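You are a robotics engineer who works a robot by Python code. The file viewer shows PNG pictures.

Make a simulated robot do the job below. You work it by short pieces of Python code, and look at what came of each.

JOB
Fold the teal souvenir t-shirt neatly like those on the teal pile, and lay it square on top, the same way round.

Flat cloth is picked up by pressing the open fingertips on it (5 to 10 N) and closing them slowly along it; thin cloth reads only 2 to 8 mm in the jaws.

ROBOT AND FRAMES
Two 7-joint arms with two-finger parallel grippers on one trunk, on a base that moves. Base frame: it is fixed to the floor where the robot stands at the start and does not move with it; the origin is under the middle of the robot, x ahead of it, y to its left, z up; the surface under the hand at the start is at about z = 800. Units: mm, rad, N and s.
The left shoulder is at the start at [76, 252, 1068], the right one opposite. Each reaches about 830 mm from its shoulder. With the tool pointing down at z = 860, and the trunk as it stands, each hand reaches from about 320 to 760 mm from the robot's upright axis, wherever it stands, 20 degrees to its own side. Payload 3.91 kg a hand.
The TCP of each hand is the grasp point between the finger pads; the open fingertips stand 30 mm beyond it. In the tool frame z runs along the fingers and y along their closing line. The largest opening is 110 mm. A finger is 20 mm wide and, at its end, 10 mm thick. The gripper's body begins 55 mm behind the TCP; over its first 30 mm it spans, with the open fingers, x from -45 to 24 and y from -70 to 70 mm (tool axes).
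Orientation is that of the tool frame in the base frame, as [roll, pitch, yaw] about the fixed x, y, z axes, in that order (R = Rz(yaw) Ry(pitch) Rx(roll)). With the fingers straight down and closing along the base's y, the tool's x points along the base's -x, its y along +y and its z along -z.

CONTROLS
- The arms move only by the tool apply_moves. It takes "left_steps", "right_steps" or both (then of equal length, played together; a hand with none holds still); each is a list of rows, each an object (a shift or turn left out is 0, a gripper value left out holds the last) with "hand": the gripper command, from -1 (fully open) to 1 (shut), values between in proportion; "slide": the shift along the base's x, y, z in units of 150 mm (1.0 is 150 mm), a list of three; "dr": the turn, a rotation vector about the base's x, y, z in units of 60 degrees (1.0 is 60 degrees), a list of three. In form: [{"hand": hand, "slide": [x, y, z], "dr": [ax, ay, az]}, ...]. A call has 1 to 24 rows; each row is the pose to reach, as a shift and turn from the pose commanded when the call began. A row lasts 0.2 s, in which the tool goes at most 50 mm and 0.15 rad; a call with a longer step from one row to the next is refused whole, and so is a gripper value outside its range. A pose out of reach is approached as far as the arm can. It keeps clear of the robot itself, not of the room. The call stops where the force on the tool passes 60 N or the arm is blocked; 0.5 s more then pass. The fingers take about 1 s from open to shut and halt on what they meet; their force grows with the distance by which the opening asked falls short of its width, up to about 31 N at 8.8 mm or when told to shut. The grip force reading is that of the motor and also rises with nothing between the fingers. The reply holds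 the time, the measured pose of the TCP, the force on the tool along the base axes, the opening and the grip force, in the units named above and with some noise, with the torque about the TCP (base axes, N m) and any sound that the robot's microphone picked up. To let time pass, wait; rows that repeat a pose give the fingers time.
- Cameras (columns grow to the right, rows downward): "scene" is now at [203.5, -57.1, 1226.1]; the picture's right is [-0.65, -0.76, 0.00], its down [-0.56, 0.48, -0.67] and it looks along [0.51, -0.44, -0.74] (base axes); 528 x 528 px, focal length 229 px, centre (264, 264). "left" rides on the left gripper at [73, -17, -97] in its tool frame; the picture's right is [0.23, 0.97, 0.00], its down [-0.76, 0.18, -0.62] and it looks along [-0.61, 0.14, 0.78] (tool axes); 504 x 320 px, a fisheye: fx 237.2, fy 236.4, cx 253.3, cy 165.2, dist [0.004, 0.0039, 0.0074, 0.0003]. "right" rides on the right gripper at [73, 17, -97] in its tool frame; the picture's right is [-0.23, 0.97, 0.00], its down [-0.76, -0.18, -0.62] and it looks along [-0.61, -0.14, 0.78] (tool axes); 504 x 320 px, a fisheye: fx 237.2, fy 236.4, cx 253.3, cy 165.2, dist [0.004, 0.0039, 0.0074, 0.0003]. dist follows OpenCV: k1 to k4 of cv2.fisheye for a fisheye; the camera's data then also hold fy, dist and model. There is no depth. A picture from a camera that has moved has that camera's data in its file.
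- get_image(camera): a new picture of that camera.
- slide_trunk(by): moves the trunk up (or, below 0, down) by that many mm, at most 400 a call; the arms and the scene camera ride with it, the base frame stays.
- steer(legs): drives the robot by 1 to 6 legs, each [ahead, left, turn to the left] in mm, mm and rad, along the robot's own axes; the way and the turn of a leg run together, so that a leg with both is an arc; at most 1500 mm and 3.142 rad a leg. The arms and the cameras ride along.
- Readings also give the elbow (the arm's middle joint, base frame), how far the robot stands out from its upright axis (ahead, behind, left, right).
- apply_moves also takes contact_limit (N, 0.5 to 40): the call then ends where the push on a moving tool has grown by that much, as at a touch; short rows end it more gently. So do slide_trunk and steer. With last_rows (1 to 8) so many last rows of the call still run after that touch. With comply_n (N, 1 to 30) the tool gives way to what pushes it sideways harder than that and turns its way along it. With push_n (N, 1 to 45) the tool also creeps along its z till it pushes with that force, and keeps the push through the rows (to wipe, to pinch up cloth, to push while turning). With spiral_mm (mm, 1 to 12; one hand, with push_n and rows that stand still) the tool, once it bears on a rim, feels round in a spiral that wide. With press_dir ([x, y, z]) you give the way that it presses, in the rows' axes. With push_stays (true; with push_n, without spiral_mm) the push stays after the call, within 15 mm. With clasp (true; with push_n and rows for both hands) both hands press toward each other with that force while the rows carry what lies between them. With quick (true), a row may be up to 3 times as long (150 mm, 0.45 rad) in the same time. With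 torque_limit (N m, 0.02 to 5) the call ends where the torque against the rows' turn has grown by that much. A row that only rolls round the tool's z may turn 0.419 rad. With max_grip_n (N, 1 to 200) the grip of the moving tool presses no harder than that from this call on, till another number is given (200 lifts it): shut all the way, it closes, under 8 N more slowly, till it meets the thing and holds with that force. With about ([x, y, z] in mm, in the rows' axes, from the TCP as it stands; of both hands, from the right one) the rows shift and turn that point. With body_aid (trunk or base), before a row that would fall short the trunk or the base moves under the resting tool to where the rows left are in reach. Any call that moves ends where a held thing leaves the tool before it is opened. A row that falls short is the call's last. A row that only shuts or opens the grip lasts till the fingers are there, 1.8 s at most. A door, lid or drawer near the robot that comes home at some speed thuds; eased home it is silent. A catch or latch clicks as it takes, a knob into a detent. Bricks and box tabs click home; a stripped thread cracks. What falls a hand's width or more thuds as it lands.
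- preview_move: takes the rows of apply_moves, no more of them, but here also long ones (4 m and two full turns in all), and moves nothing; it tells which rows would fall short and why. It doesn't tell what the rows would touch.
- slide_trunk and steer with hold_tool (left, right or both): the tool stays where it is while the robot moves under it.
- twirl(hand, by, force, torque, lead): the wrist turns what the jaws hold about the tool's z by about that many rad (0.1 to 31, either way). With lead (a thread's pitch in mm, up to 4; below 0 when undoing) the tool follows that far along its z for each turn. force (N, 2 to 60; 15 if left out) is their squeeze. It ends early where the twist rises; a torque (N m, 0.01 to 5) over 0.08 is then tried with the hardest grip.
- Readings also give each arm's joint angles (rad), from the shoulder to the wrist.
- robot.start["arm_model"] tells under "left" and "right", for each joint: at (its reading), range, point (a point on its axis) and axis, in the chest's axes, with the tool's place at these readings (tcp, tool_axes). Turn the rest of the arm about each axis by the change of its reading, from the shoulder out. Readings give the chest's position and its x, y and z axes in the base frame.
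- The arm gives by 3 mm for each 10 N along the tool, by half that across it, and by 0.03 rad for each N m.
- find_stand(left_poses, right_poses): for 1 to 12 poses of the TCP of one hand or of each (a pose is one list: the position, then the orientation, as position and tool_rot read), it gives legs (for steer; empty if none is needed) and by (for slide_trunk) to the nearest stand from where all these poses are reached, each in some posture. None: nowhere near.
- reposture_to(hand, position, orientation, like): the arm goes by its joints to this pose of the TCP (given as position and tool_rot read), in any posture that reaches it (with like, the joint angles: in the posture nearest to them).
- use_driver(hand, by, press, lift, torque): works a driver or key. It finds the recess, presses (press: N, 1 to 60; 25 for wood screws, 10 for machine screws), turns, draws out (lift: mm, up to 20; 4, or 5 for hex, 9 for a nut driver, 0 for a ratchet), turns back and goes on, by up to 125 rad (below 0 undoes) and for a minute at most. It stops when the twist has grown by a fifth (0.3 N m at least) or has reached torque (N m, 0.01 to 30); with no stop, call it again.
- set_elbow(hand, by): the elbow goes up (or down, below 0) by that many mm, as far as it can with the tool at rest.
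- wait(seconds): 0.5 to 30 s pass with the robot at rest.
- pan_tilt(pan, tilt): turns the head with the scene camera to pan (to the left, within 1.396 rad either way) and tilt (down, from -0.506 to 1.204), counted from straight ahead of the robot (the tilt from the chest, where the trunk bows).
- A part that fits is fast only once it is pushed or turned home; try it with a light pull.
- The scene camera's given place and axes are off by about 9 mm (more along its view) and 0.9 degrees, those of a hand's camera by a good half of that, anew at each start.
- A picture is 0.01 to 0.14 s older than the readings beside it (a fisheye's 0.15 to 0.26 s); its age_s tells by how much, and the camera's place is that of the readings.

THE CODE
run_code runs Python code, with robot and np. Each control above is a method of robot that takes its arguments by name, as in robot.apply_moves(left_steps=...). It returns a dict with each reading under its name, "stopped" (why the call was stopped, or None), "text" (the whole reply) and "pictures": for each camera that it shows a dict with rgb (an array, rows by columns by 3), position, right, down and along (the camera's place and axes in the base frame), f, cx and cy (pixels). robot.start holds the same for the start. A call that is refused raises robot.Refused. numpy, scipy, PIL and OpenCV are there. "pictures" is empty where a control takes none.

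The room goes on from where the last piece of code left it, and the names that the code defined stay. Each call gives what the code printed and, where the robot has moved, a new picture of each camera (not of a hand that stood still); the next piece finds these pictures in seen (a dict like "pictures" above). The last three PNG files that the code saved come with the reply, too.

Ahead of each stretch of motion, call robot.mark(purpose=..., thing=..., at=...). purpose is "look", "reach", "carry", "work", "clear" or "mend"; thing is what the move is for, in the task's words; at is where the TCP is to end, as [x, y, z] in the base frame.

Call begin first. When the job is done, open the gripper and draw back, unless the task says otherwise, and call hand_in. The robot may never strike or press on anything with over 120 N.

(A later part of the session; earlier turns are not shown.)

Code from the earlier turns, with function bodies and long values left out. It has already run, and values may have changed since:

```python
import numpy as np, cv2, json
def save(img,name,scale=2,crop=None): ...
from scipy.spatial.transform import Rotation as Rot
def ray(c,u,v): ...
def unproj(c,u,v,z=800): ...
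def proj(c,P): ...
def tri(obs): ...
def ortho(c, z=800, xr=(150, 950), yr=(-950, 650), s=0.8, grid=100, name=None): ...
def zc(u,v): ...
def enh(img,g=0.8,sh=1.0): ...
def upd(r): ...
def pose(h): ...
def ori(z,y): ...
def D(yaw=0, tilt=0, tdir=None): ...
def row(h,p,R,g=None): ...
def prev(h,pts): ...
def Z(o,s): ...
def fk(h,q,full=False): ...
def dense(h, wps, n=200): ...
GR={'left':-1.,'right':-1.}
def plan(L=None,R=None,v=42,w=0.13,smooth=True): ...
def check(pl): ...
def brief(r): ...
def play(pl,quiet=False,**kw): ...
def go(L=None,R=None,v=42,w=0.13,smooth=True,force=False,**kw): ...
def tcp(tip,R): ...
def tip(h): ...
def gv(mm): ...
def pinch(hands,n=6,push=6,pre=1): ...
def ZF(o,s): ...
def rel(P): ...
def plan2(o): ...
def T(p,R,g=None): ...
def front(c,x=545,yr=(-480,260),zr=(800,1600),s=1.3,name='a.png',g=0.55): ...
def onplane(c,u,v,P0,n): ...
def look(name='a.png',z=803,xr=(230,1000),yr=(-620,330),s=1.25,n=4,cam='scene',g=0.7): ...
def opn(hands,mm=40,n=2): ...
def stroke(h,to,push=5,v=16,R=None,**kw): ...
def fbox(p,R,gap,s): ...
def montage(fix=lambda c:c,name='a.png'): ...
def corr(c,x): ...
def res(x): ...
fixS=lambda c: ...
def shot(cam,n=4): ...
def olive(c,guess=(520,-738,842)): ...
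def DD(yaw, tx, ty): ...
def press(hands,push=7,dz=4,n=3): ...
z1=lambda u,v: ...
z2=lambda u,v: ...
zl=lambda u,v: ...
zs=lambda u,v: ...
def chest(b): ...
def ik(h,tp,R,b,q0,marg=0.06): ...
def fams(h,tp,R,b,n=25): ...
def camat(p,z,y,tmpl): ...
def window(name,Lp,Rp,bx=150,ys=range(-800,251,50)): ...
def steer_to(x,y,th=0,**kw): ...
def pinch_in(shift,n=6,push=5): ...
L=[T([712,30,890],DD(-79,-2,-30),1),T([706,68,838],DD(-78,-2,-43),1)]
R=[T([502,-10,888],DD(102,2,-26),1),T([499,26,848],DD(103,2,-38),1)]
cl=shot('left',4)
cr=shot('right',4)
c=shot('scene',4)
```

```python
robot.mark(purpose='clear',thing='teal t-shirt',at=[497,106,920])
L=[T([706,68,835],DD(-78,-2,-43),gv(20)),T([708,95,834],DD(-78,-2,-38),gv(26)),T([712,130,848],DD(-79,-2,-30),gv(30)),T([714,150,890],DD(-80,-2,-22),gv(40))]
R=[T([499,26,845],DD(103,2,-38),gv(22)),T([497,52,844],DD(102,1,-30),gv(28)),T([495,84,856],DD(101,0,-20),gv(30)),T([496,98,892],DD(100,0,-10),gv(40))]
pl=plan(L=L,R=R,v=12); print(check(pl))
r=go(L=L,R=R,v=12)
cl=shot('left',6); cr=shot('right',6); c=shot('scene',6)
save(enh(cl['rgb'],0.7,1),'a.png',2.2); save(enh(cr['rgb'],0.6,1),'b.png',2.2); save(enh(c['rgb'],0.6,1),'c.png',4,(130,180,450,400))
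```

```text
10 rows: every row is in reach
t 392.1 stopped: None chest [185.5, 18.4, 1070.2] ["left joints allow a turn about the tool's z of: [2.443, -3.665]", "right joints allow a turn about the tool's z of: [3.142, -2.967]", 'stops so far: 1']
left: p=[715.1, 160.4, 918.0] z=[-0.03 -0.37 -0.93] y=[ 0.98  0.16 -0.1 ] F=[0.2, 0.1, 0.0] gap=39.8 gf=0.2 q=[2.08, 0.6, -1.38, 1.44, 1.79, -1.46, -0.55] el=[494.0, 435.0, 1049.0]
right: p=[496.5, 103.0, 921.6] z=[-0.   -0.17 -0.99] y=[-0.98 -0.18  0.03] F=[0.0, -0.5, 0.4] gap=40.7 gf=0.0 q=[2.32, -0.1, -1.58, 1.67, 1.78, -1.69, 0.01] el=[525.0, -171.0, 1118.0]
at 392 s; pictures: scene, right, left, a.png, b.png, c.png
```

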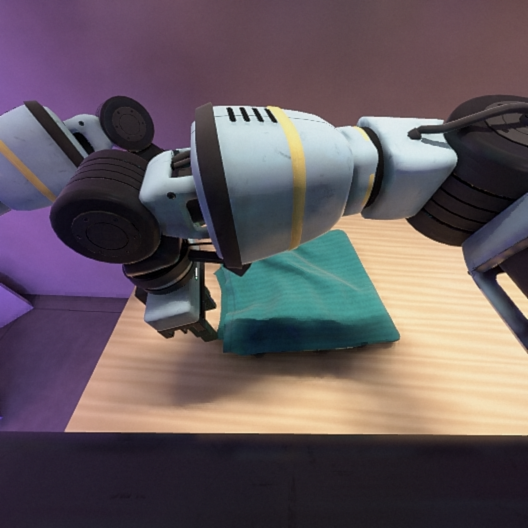

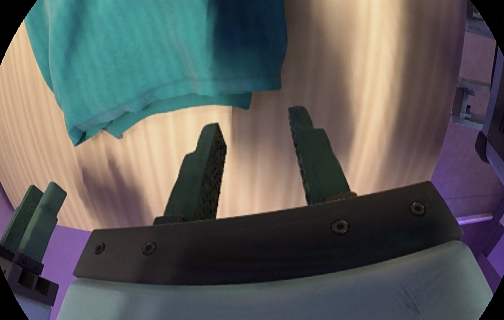

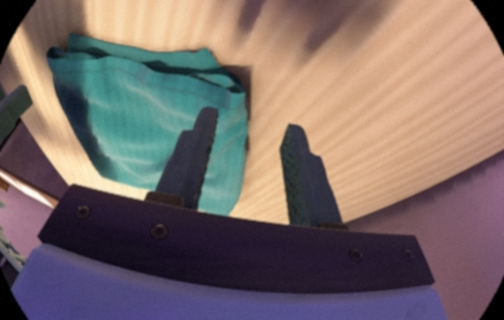

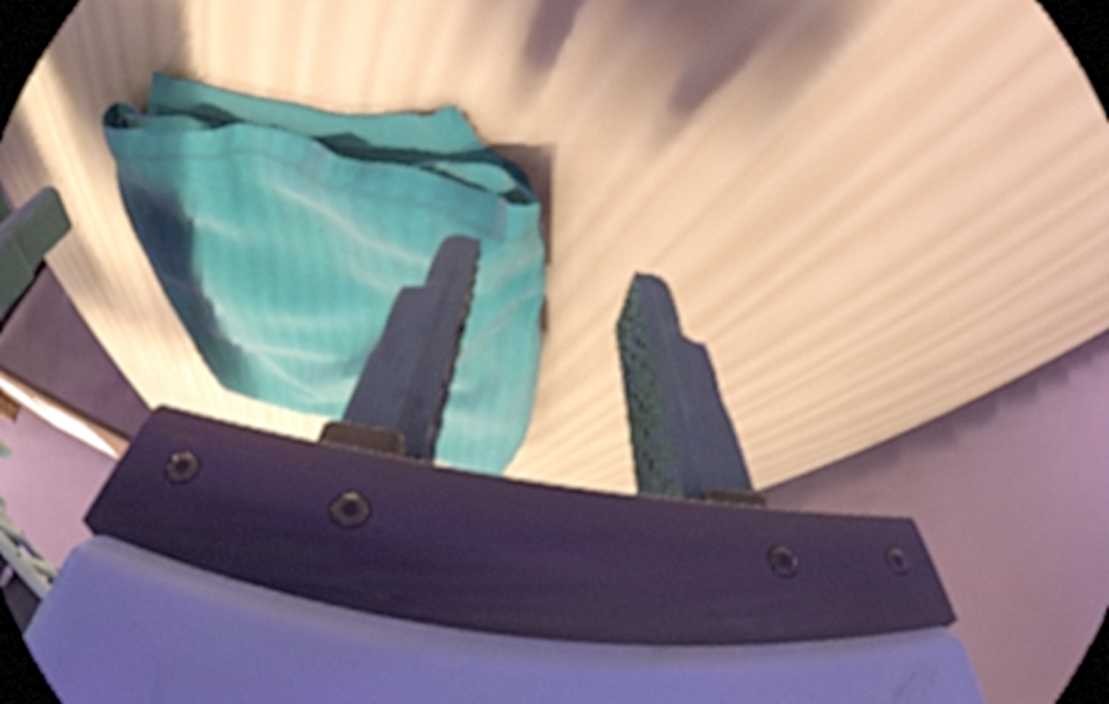

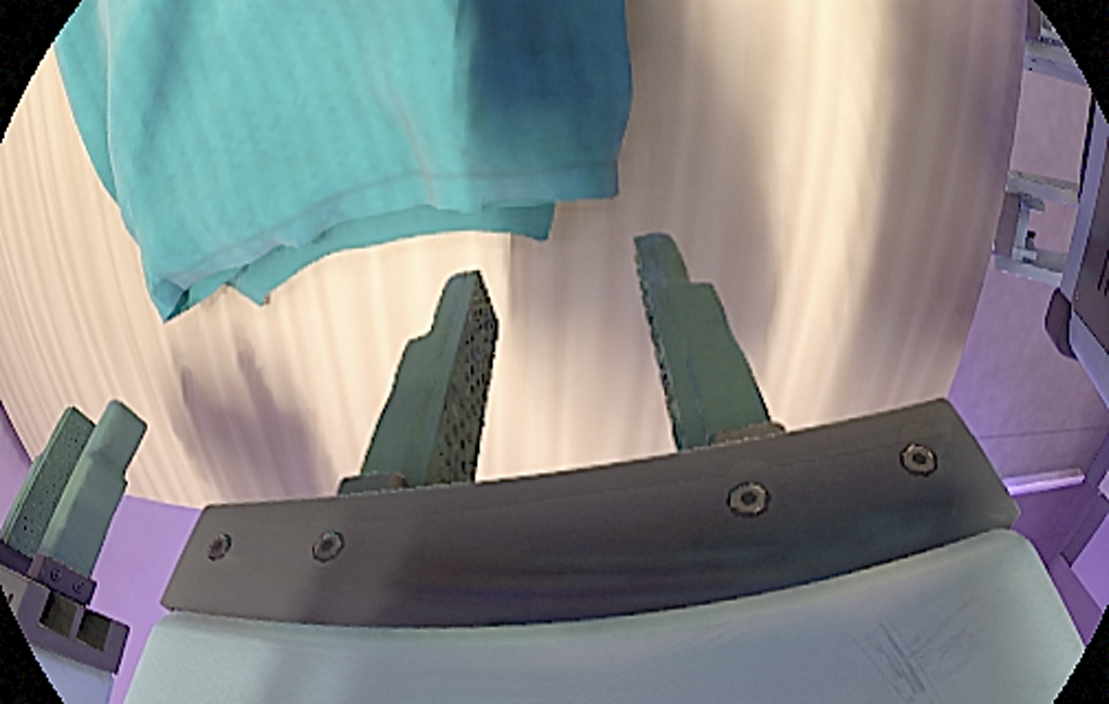

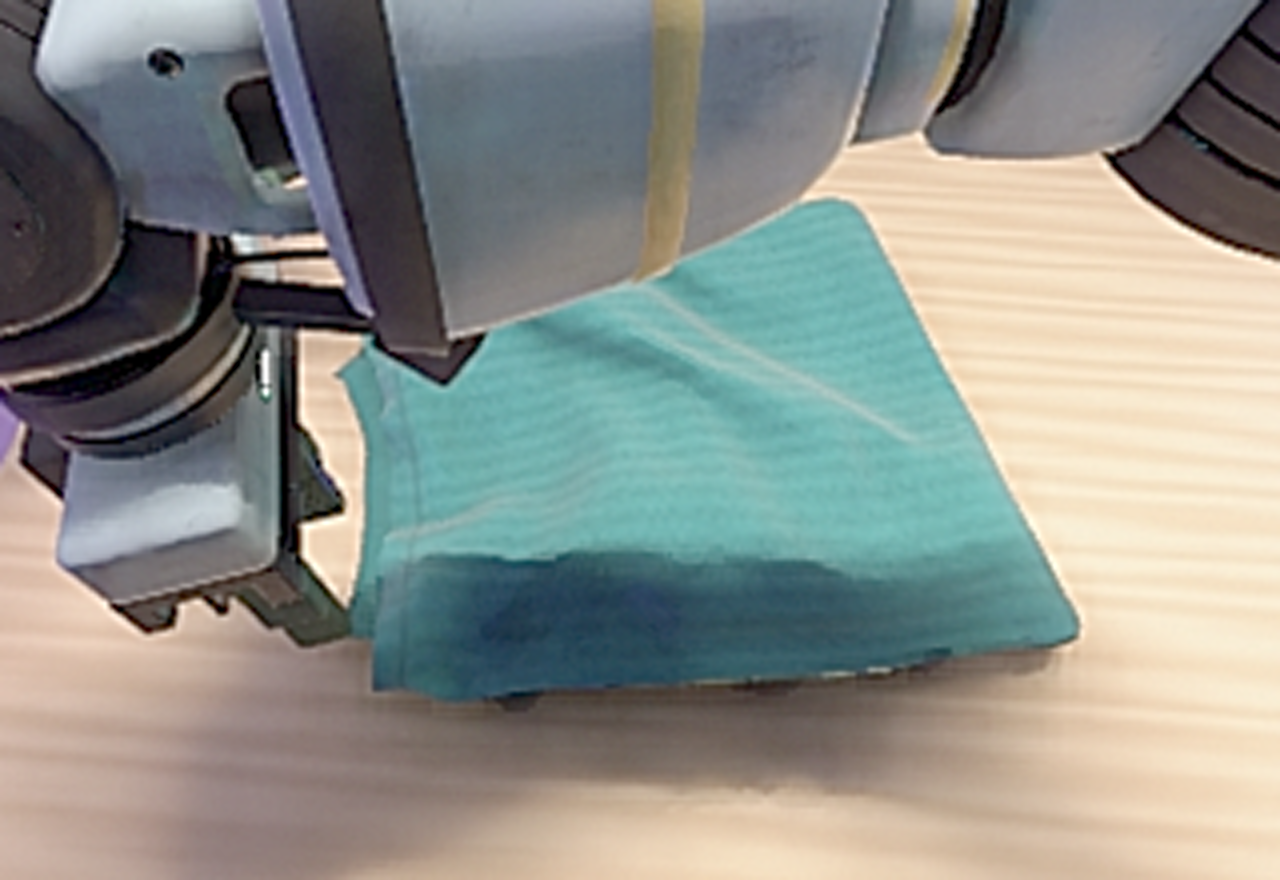

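```python
zl=lambda u,v:(cl,u/2.2,v/2.2); zr=lambda u,v:(cr,u/2.2,v/2.2); zs=lambda u,v:(c,130+u/4,180+v/4)
print('hem B corner',tri([zl(104,122),zr(618,196),zs(374,690)]))
print('neck B',tri([zl(155,73),zr(548,240),zs(350,636)]))
print('neck A',tri([zl(455,107),zr(264,304),zs(337,374)]))
print('hem A corner',tri([zl(541,203),zr(165,322)]))
print('fold B',tri([zl(222,385),zs(1078,632)]))
print('fold A',tri([zl(505,472),zs(845,202)]))
cle=dict(cl); cle['rgb']=enh(cl['rgb'],0.7,1); cre=dict(cr); cre['rgb']=enh(cr['rgb'],0.6,1)
ortho(cle,820,(440,820),(-260,160),2.6,50,'a.png')
ortho(cre,820,(440,820),(-260,160),2.6,50,'b.png')
save(enh(cl['rgb'],0.7,1.3),'c.png',6,(35,20,270,130))
```

```text
hem B corner (array([473.6,  83.8, 828.4]), array([2.3, 1.5, 2.3]))
neck B (array([502.4, 104.8, 809.3]), array([1.6, 1.5, 2.8]))
neck A (array([658. , 130.6, 801.2]), array([0.5, 3.7, 4. ]))
hem A corner (array([704.9, 123. , 828. ]), array([1., 1.]))
fold B (array([ 497.6, -219.6,  832.8]), array([2., 2.]))
fold A (array([ 781.2, -180.8,  830.6]), array([2.9, 2.9]))
at 392 s; pictures: a.png, b.png, c.png
```

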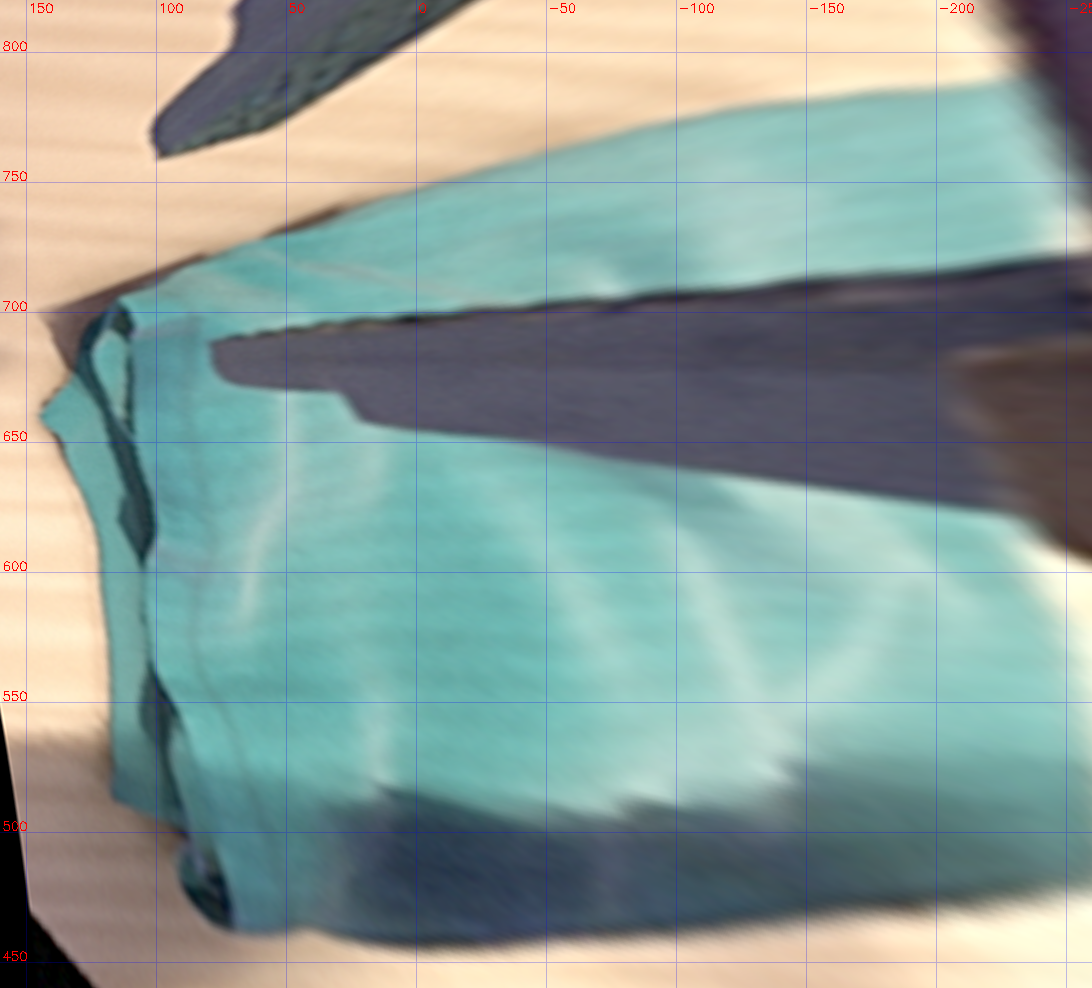

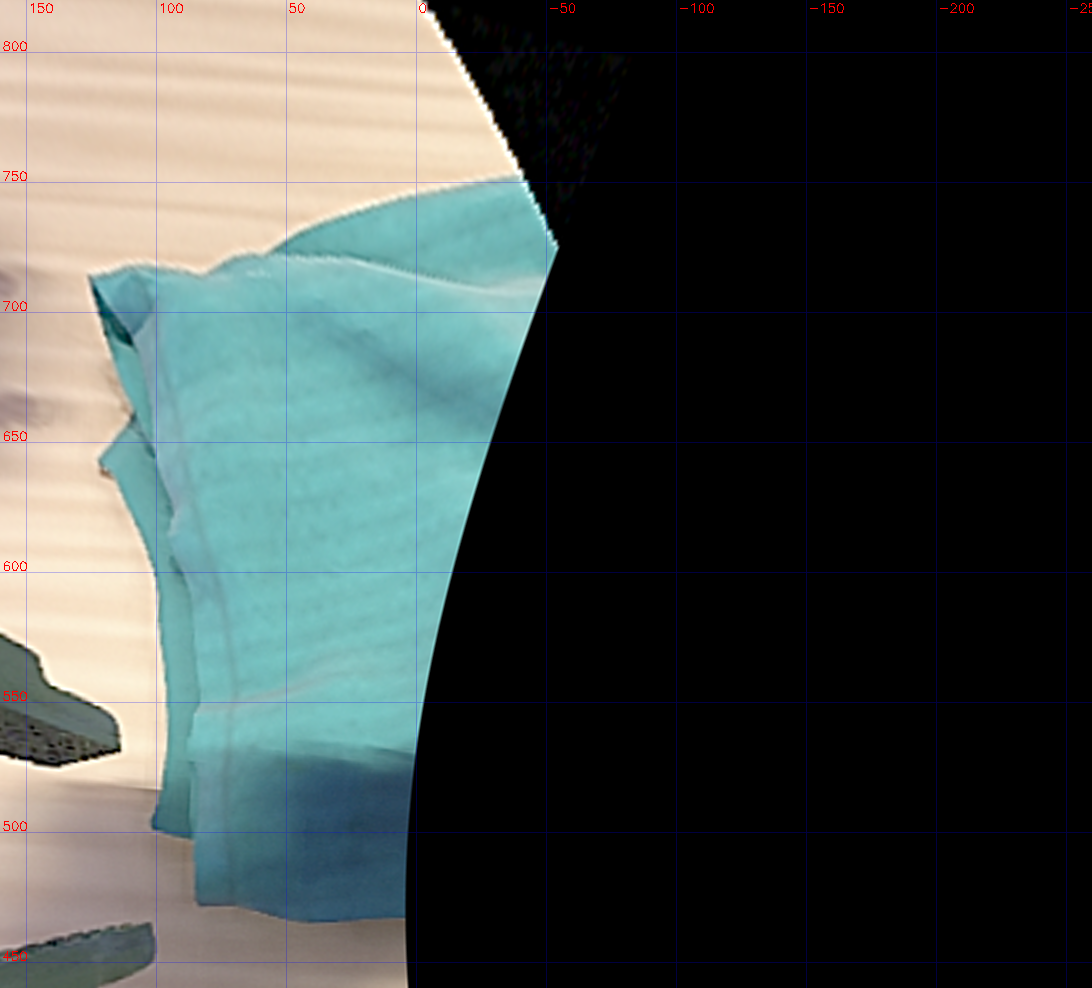

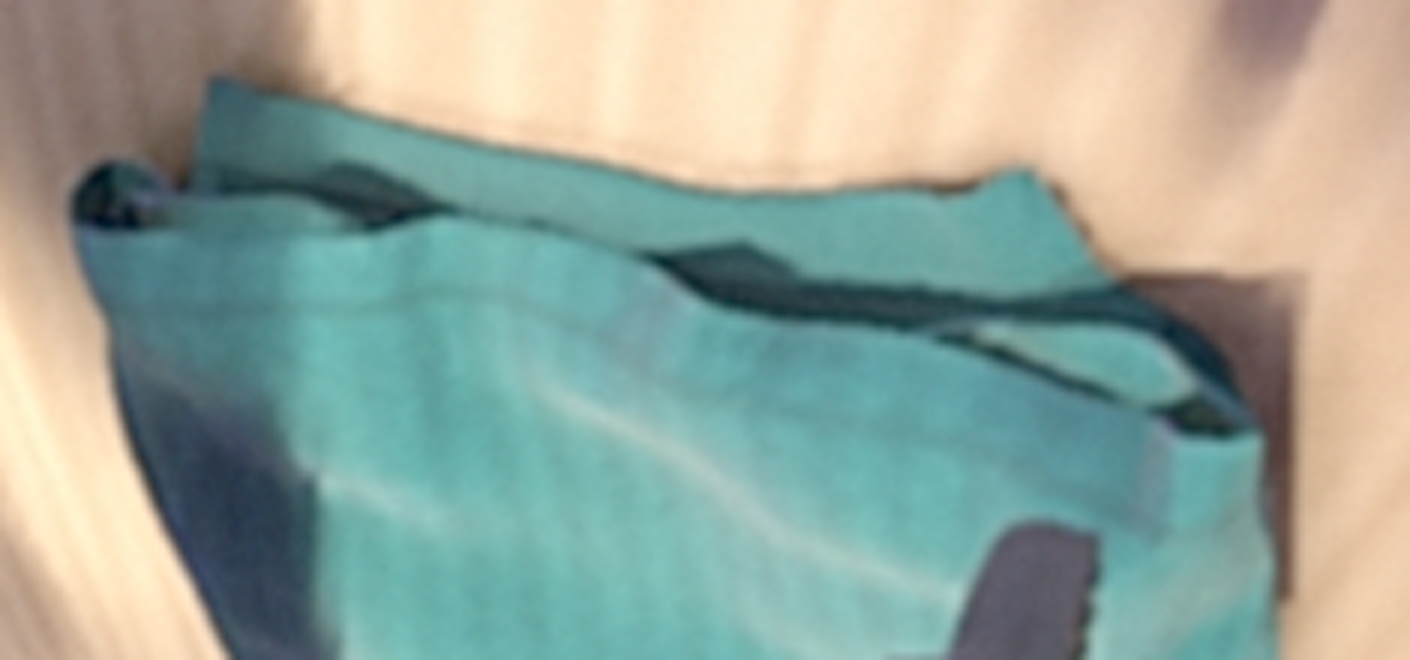

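```python
def DY(y0,ax,lean,tilt): return Rot.from_euler('z',ax,degrees=True)*DD(y0,lean,tilt)
RLp=DY(-90,14,-6,-40); RRp=DY(90,4,7,-32)
robot.mark(purpose='reach',thing='collar end of the folded teal t-shirt',at=[490,58,882])
L=[T([703,105,872],DY(-90,12,-4,-32),gv(50)),T([696,78,848],RLp,gv(50))]
R=[T([492,68,878],DY(90,6,4,-22),gv(52)),T([489,43,856],RRp,gv(52))]
print(check(plan(L=L+[T([696,78,810],RLp)],R=R+[T([489,43,806],RRp),],v=24)))
r=go(L=L,R=R,v=24)
cl=shot('left',6); cr=shot('right',6); c=shot('scene',6)
save(enh(cl['rgb'],0.7,1),'a.png',2.2); save(enh(cr['rgb'],0.5,1),'b.png',2.2); save(enh(c['rgb'],0.6,1),'c.png',4,(130,180,450,400))
```

```text
6 rows: every row is in reach
t 393.9 stopped: None chest [185.3, 18.6, 1069.6] ["left joints allow a turn about the tool's z of: [2.443, -3.491]", "right joints allow a turn about the tool's z of: [0.0, -3.142]", 'stops so far: 1']
left: p=[693.2, 98.1, 870.8] z=[ 0.08 -0.64 -0.76] y=[ 0.97  0.24 -0.1 ] F=[0.4, -0.2, 0.1] gap=48.9 gf=0.1 q=[1.88, 0.66, -1.33, 1.64, 1.74, -1.05, -0.42] el=[476.0, 452.0, 994.0]
right: p=[484.1, 58.5, 882.2] z=[ 0.14 -0.52 -0.84] y=[-0.99 -0.07 -0.12] F=[-0.3, -1.1, 1.1] gap=50.8 gf=0.1 q=[2.31, -0.2, -1.75, 1.7, 1.73, -1.91, 0.27] el=[519.0, -138.0, 1107.0]
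at 394 s; pictures: scene, right, left, a.png, b.png, c.png
```

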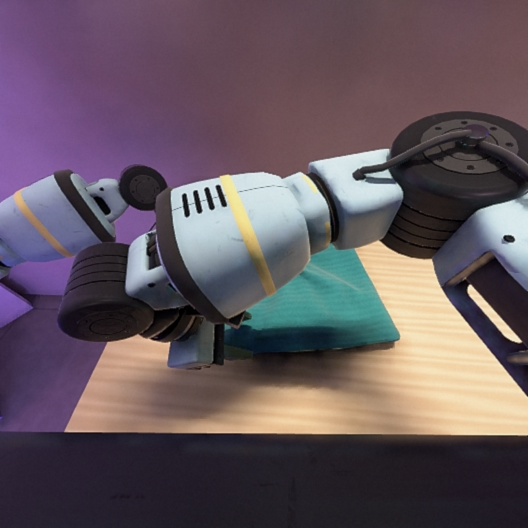

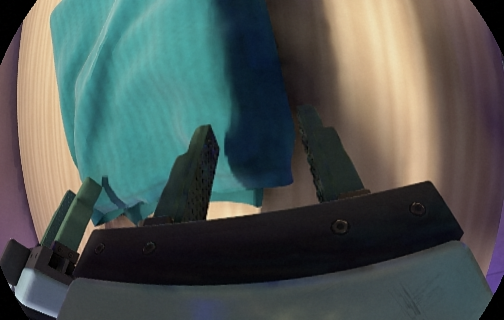

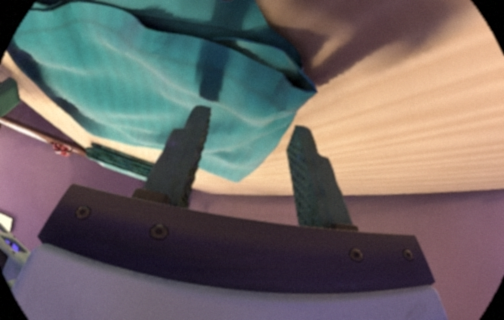

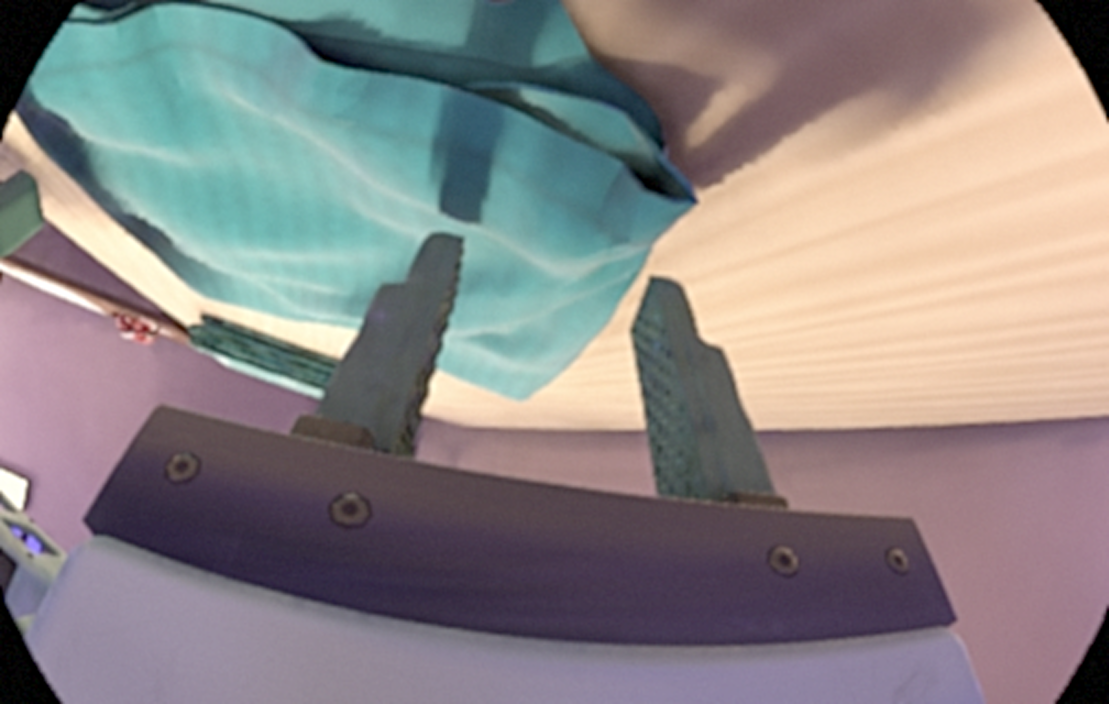

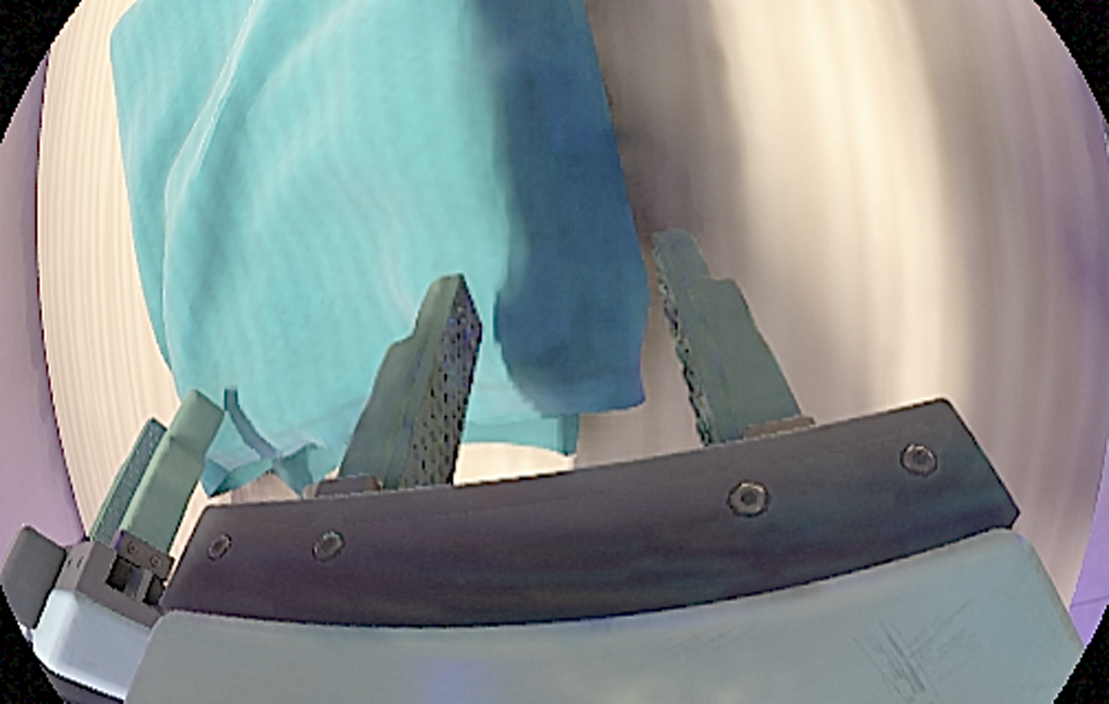

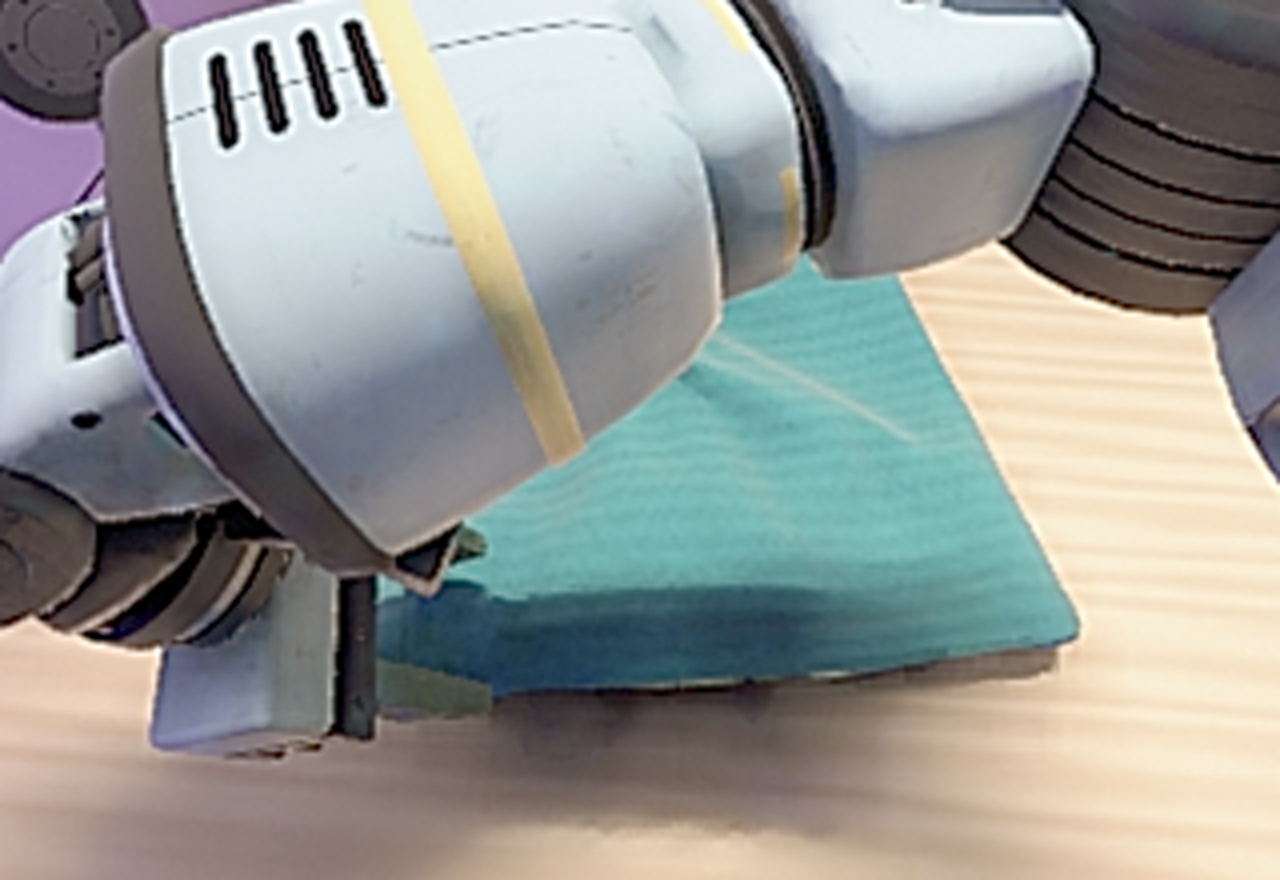

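```python
r=go(L=[T([697,78,820],RLp)],R=[T([488,43,817],RRp)],v=12)
r=upd(robot.apply_moves(left_steps=[{'hand':float(GR['left']),'slide':[0,0,-4/150]}]*3,right_steps=[{'hand':float(GR['right']),'slide':[0,0,-4/150]}]*3,push_n=7,press_dir=[0,0,-1]))
brief(r); print(tip('left'),tip('right'),r['left_moment'],r['right_moment'])
cl=shot('left',4); cr=shot('right',4)
save(enh(cl['rgb'],0.7,1),'a.png',4,(110,0,400,220)); save(enh(cr['rgb'],0.5,1),'b.png',4,(130,20,400,220))
```

```text
t 395.0 stopped: None chest [185.5, 18.5, 1069.6] ["left joints allow a turn about the tool's z of: [2.443, -3.491]", "right joints allow a turn about the tool's z of: [0.349, -3.142]", 'stops so far: 1']
left: p=[695.2, 96.7, 843.2] z=[ 0.08 -0.64 -0.76] y=[ 0.97  0.24 -0.1 ] F=[0.6, -0.2, 0.6] gap=48.7 gf=0.1 q=[1.83, 0.65, -1.34, 1.62, 1.71, -1.02, -0.46] el=[474.0, 448.0, 980.0]
right: p=[484.5, 59.0, 841.5] z=[ 0.13 -0.52 -0.84] y=[-0.99 -0.07 -0.11] F=[-0.7, -1.2, 1.5] gap=50.8 gf=0.0 q=[2.23, -0.22, -1.82, 1.68, 1.67, -1.87, 0.27] el=[520.0, -133.0, 1083.0]
t 396.2 stopped: None chest [185.1, 18.5, 1069.6] ["left joints allow a turn about the tool's z of: [2.443, -3.491]", "right joints allow a turn about the tool's z of: [0.524, -3.142]", 'stops so far: 1']
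left: p=[695.6, 97.0, 837.5] z=[ 0.07 -0.65 -0.76] y=[ 0.96  0.24 -0.11] F=[0.7, -0.2, 6.2] gap=48.9 gf=0.3 q=[1.82, 0.65, -1.34, 1.6, 1.72, -1.02, -0.47] el=[474.0, 447.0, 976.0]
right: p=[483.8, 59.2, 836.8] z=[ 0.13 -0.52 -0.84] y=[-0.99 -0.07 -0.12] F=[-0.3, -0.8, 2.4] gap=51.0 gf=0.4 q=[2.22, -0.22, -1.82, 1.68, 1.66, -1.86, 0.28] el=[520.0, -132.0, 1080.0]
[697.77182074  77.62501378 814.69883548] [487.83296579  43.4694245  811.57532594] [-0.01, 0.13, -0.01] [0.17, -0.06, 0.05]
at 397 s; pictures: scene, right, left, a.png, b.png
```

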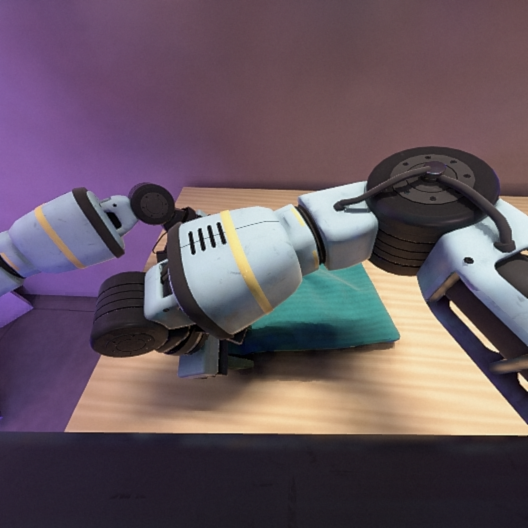

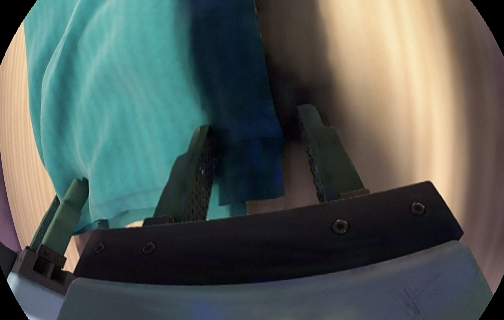

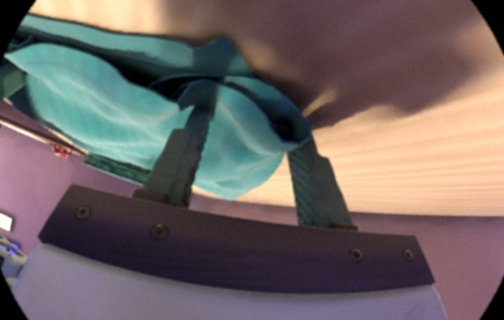

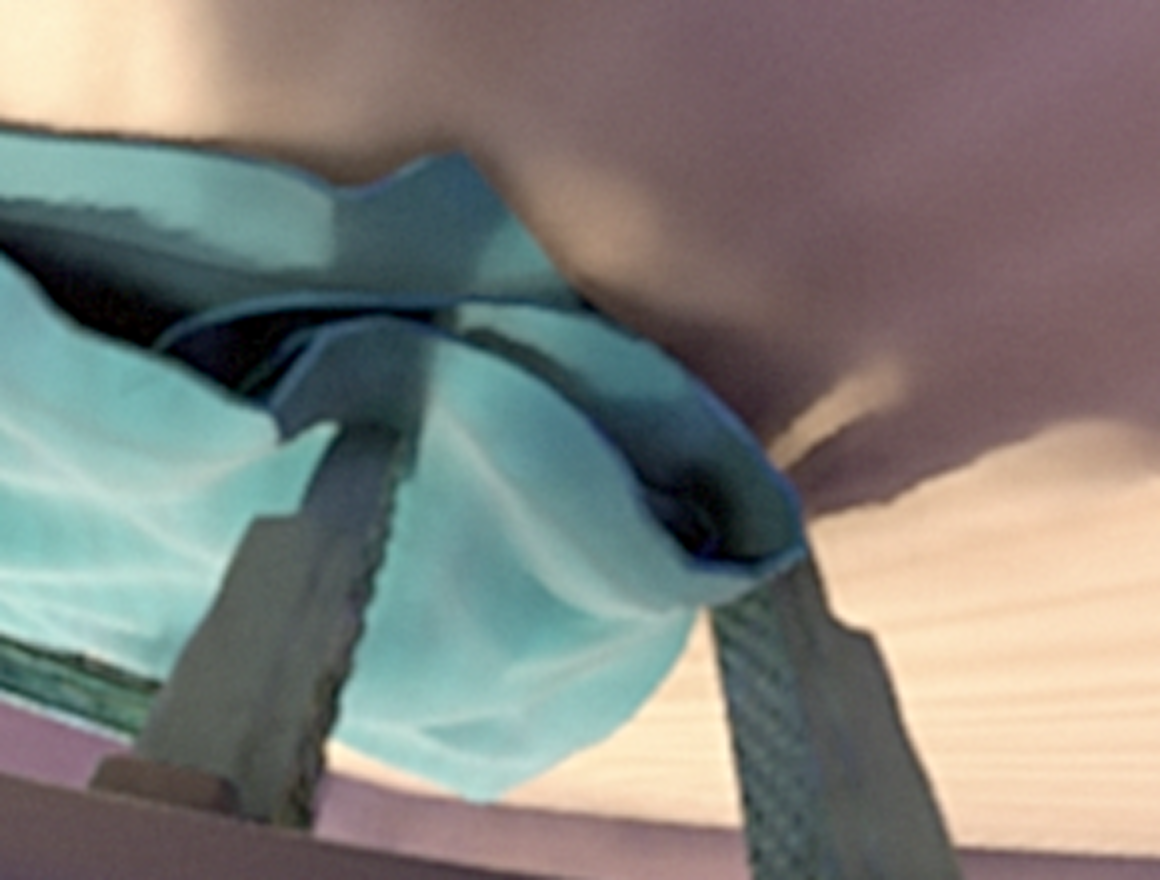

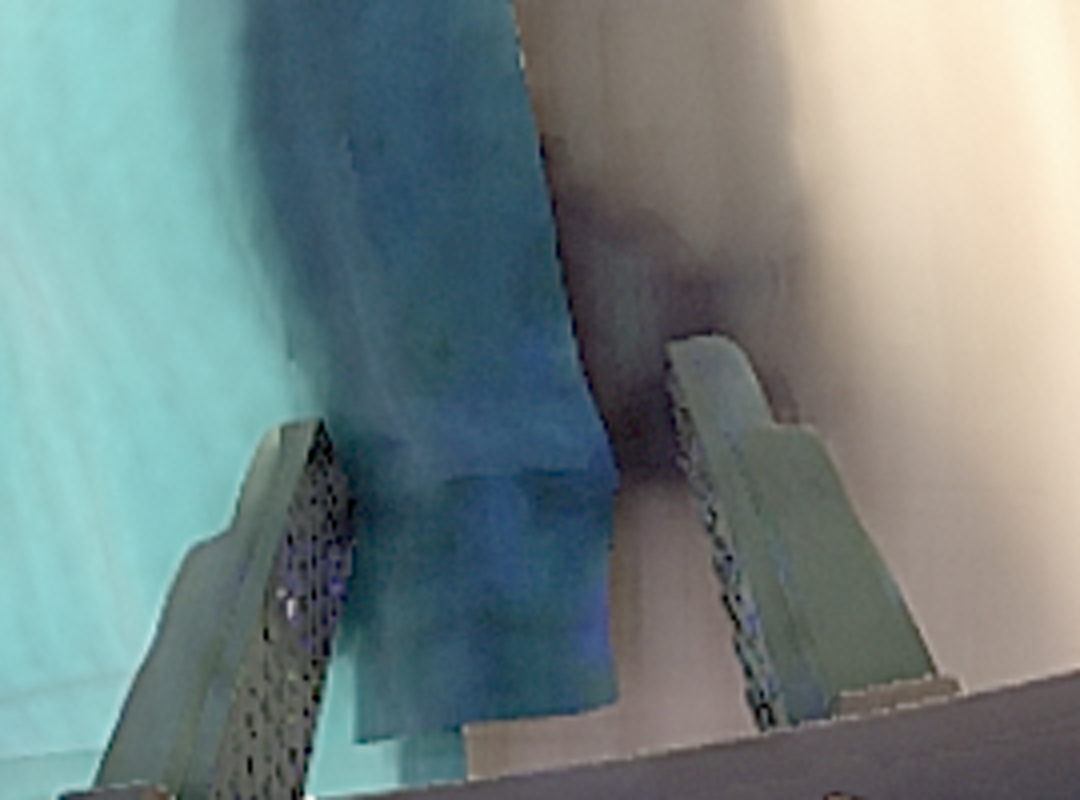

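```python
print(tip('left'), tip('right'))
cs=shot('scene',3); cl=shot('left',3); cr=shot('right',3)
save(cs['rgb'],'s.png',2); save(cl['rgb'],'l.png',2); save(cr['rgb'],'r.png',2)
```

```text
[697.77182074  77.62501378 814.69883548] [487.83296579  43.4694245  811.57532594]
at 397 s; pictures: s.png, l.png, r.png
```

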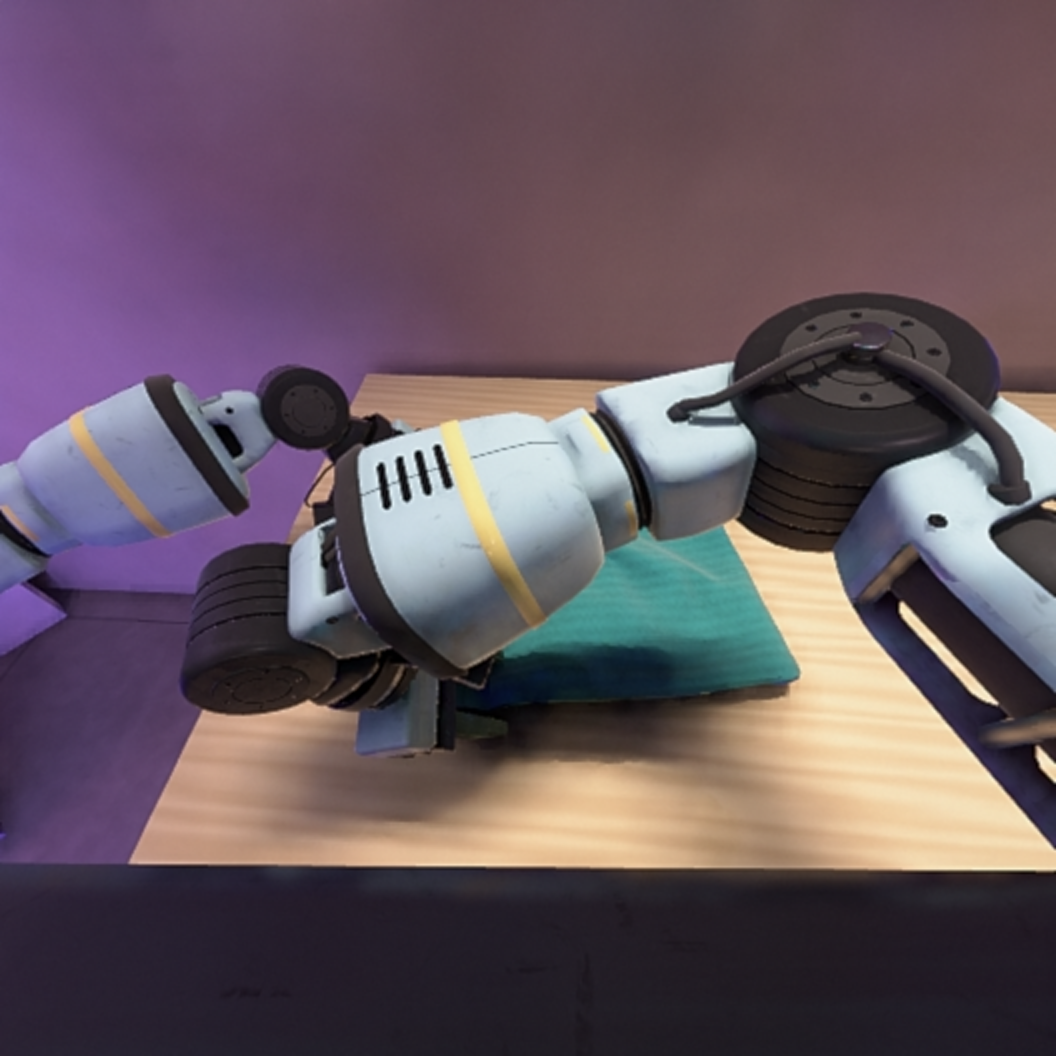

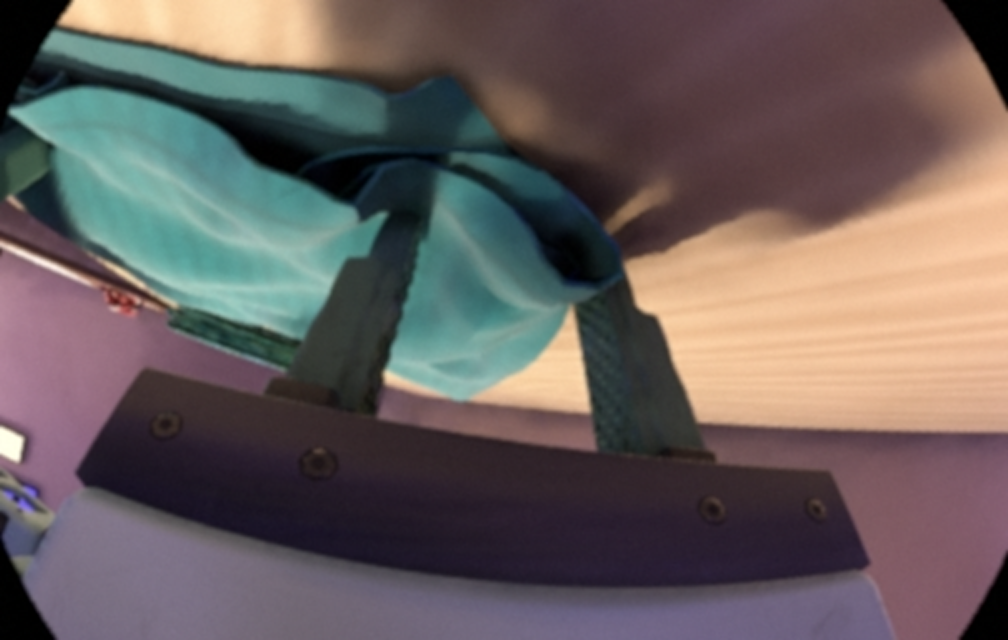

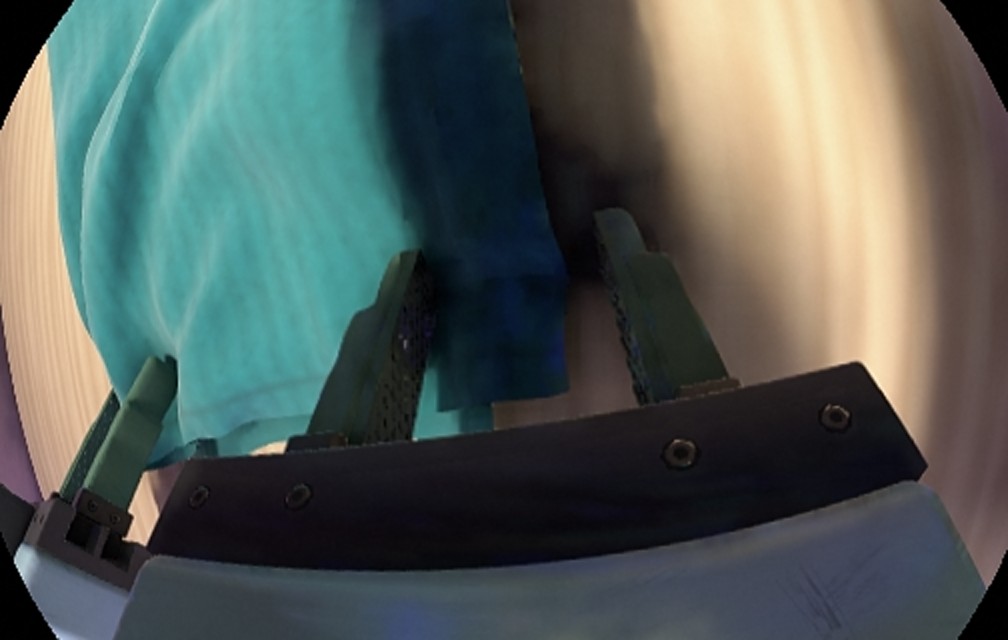

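```python
robot.mark(purpose='reach',thing='folded teal t-shirt, shoulder corners',at=[float(v) for v in (pose('right')[0]+np.array([16,1,-2]))])
def pinch_in2(shift,n=6,push=6,pre=3):
    st={}
    for h,d in shift.items():
        rows=[{'hand':float(GR[h])} for _ in range(pre)]
        for i in range(n+2):
            f=min(1,(i+1)/n); fg=min(1,max(0,i)/n)
            rows.append({'hand':float(GR[h]+(1-GR[h])*fg),'slide':[float(d[0]*f/150),float(d[1]*f/150),0]})
        rows.append(dict(rows[-1]))
        st[h+'_steps']=rows; GR[h]=1.
    r=upd(robot.apply_moves(**st,push_n=push,press_dir=[0,0,-1])); brief(r); return r
r=pinch_in2({'left':(-12,-3),'right':(16,1)},push=6)
print(tip('left'), tip('right'))
cl=shot('left',3); cr=shot('right',3)
save(enh(cl['rgb'],g=0.6,sh=0.5),'l.png',2); save(enh(cr['rgb'],g=0.6,sh=0.5),'r.png',2)
```

```text
t 399.9 stopped: None chest [184.8, 18.4, 1069.6] ["left joints allow a turn about the tool's z of: [2.443, -3.491]", "right joints allow a turn about the tool's z of: [1.047, -3.142]", 'stops so far: 1']
left: p=[682.6, 93.4, 840.1] z=[ 0.08 -0.65 -0.76] y=[ 0.96  0.24 -0.11] F=[-0.4, -0.3, 6.2] gap=7.0 gf=23.3 q=[1.81, 0.67, -1.34, 1.67, 1.69, -1.0, -0.42] el=[470.0, 453.0, 976.0]
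right: p=[499.5, 60.3, 837.0] z=[ 0.14 -0.53 -0.84] y=[-0.99 -0.07 -0.12] F=[-1.8, -1.5, 6.3] gap=6.3 gf=19.2 q=[2.22, -0.22, -1.83, 1.63, 1.64, -1.86, 0.22] el=[520.0, -133.0, 1079.0]
[684.97341673  73.95586559 817.37792857] [503.5605882   44.51494122 811.81382239]
at 400 s; pictures: scene, right, left, l.png, r.png
```

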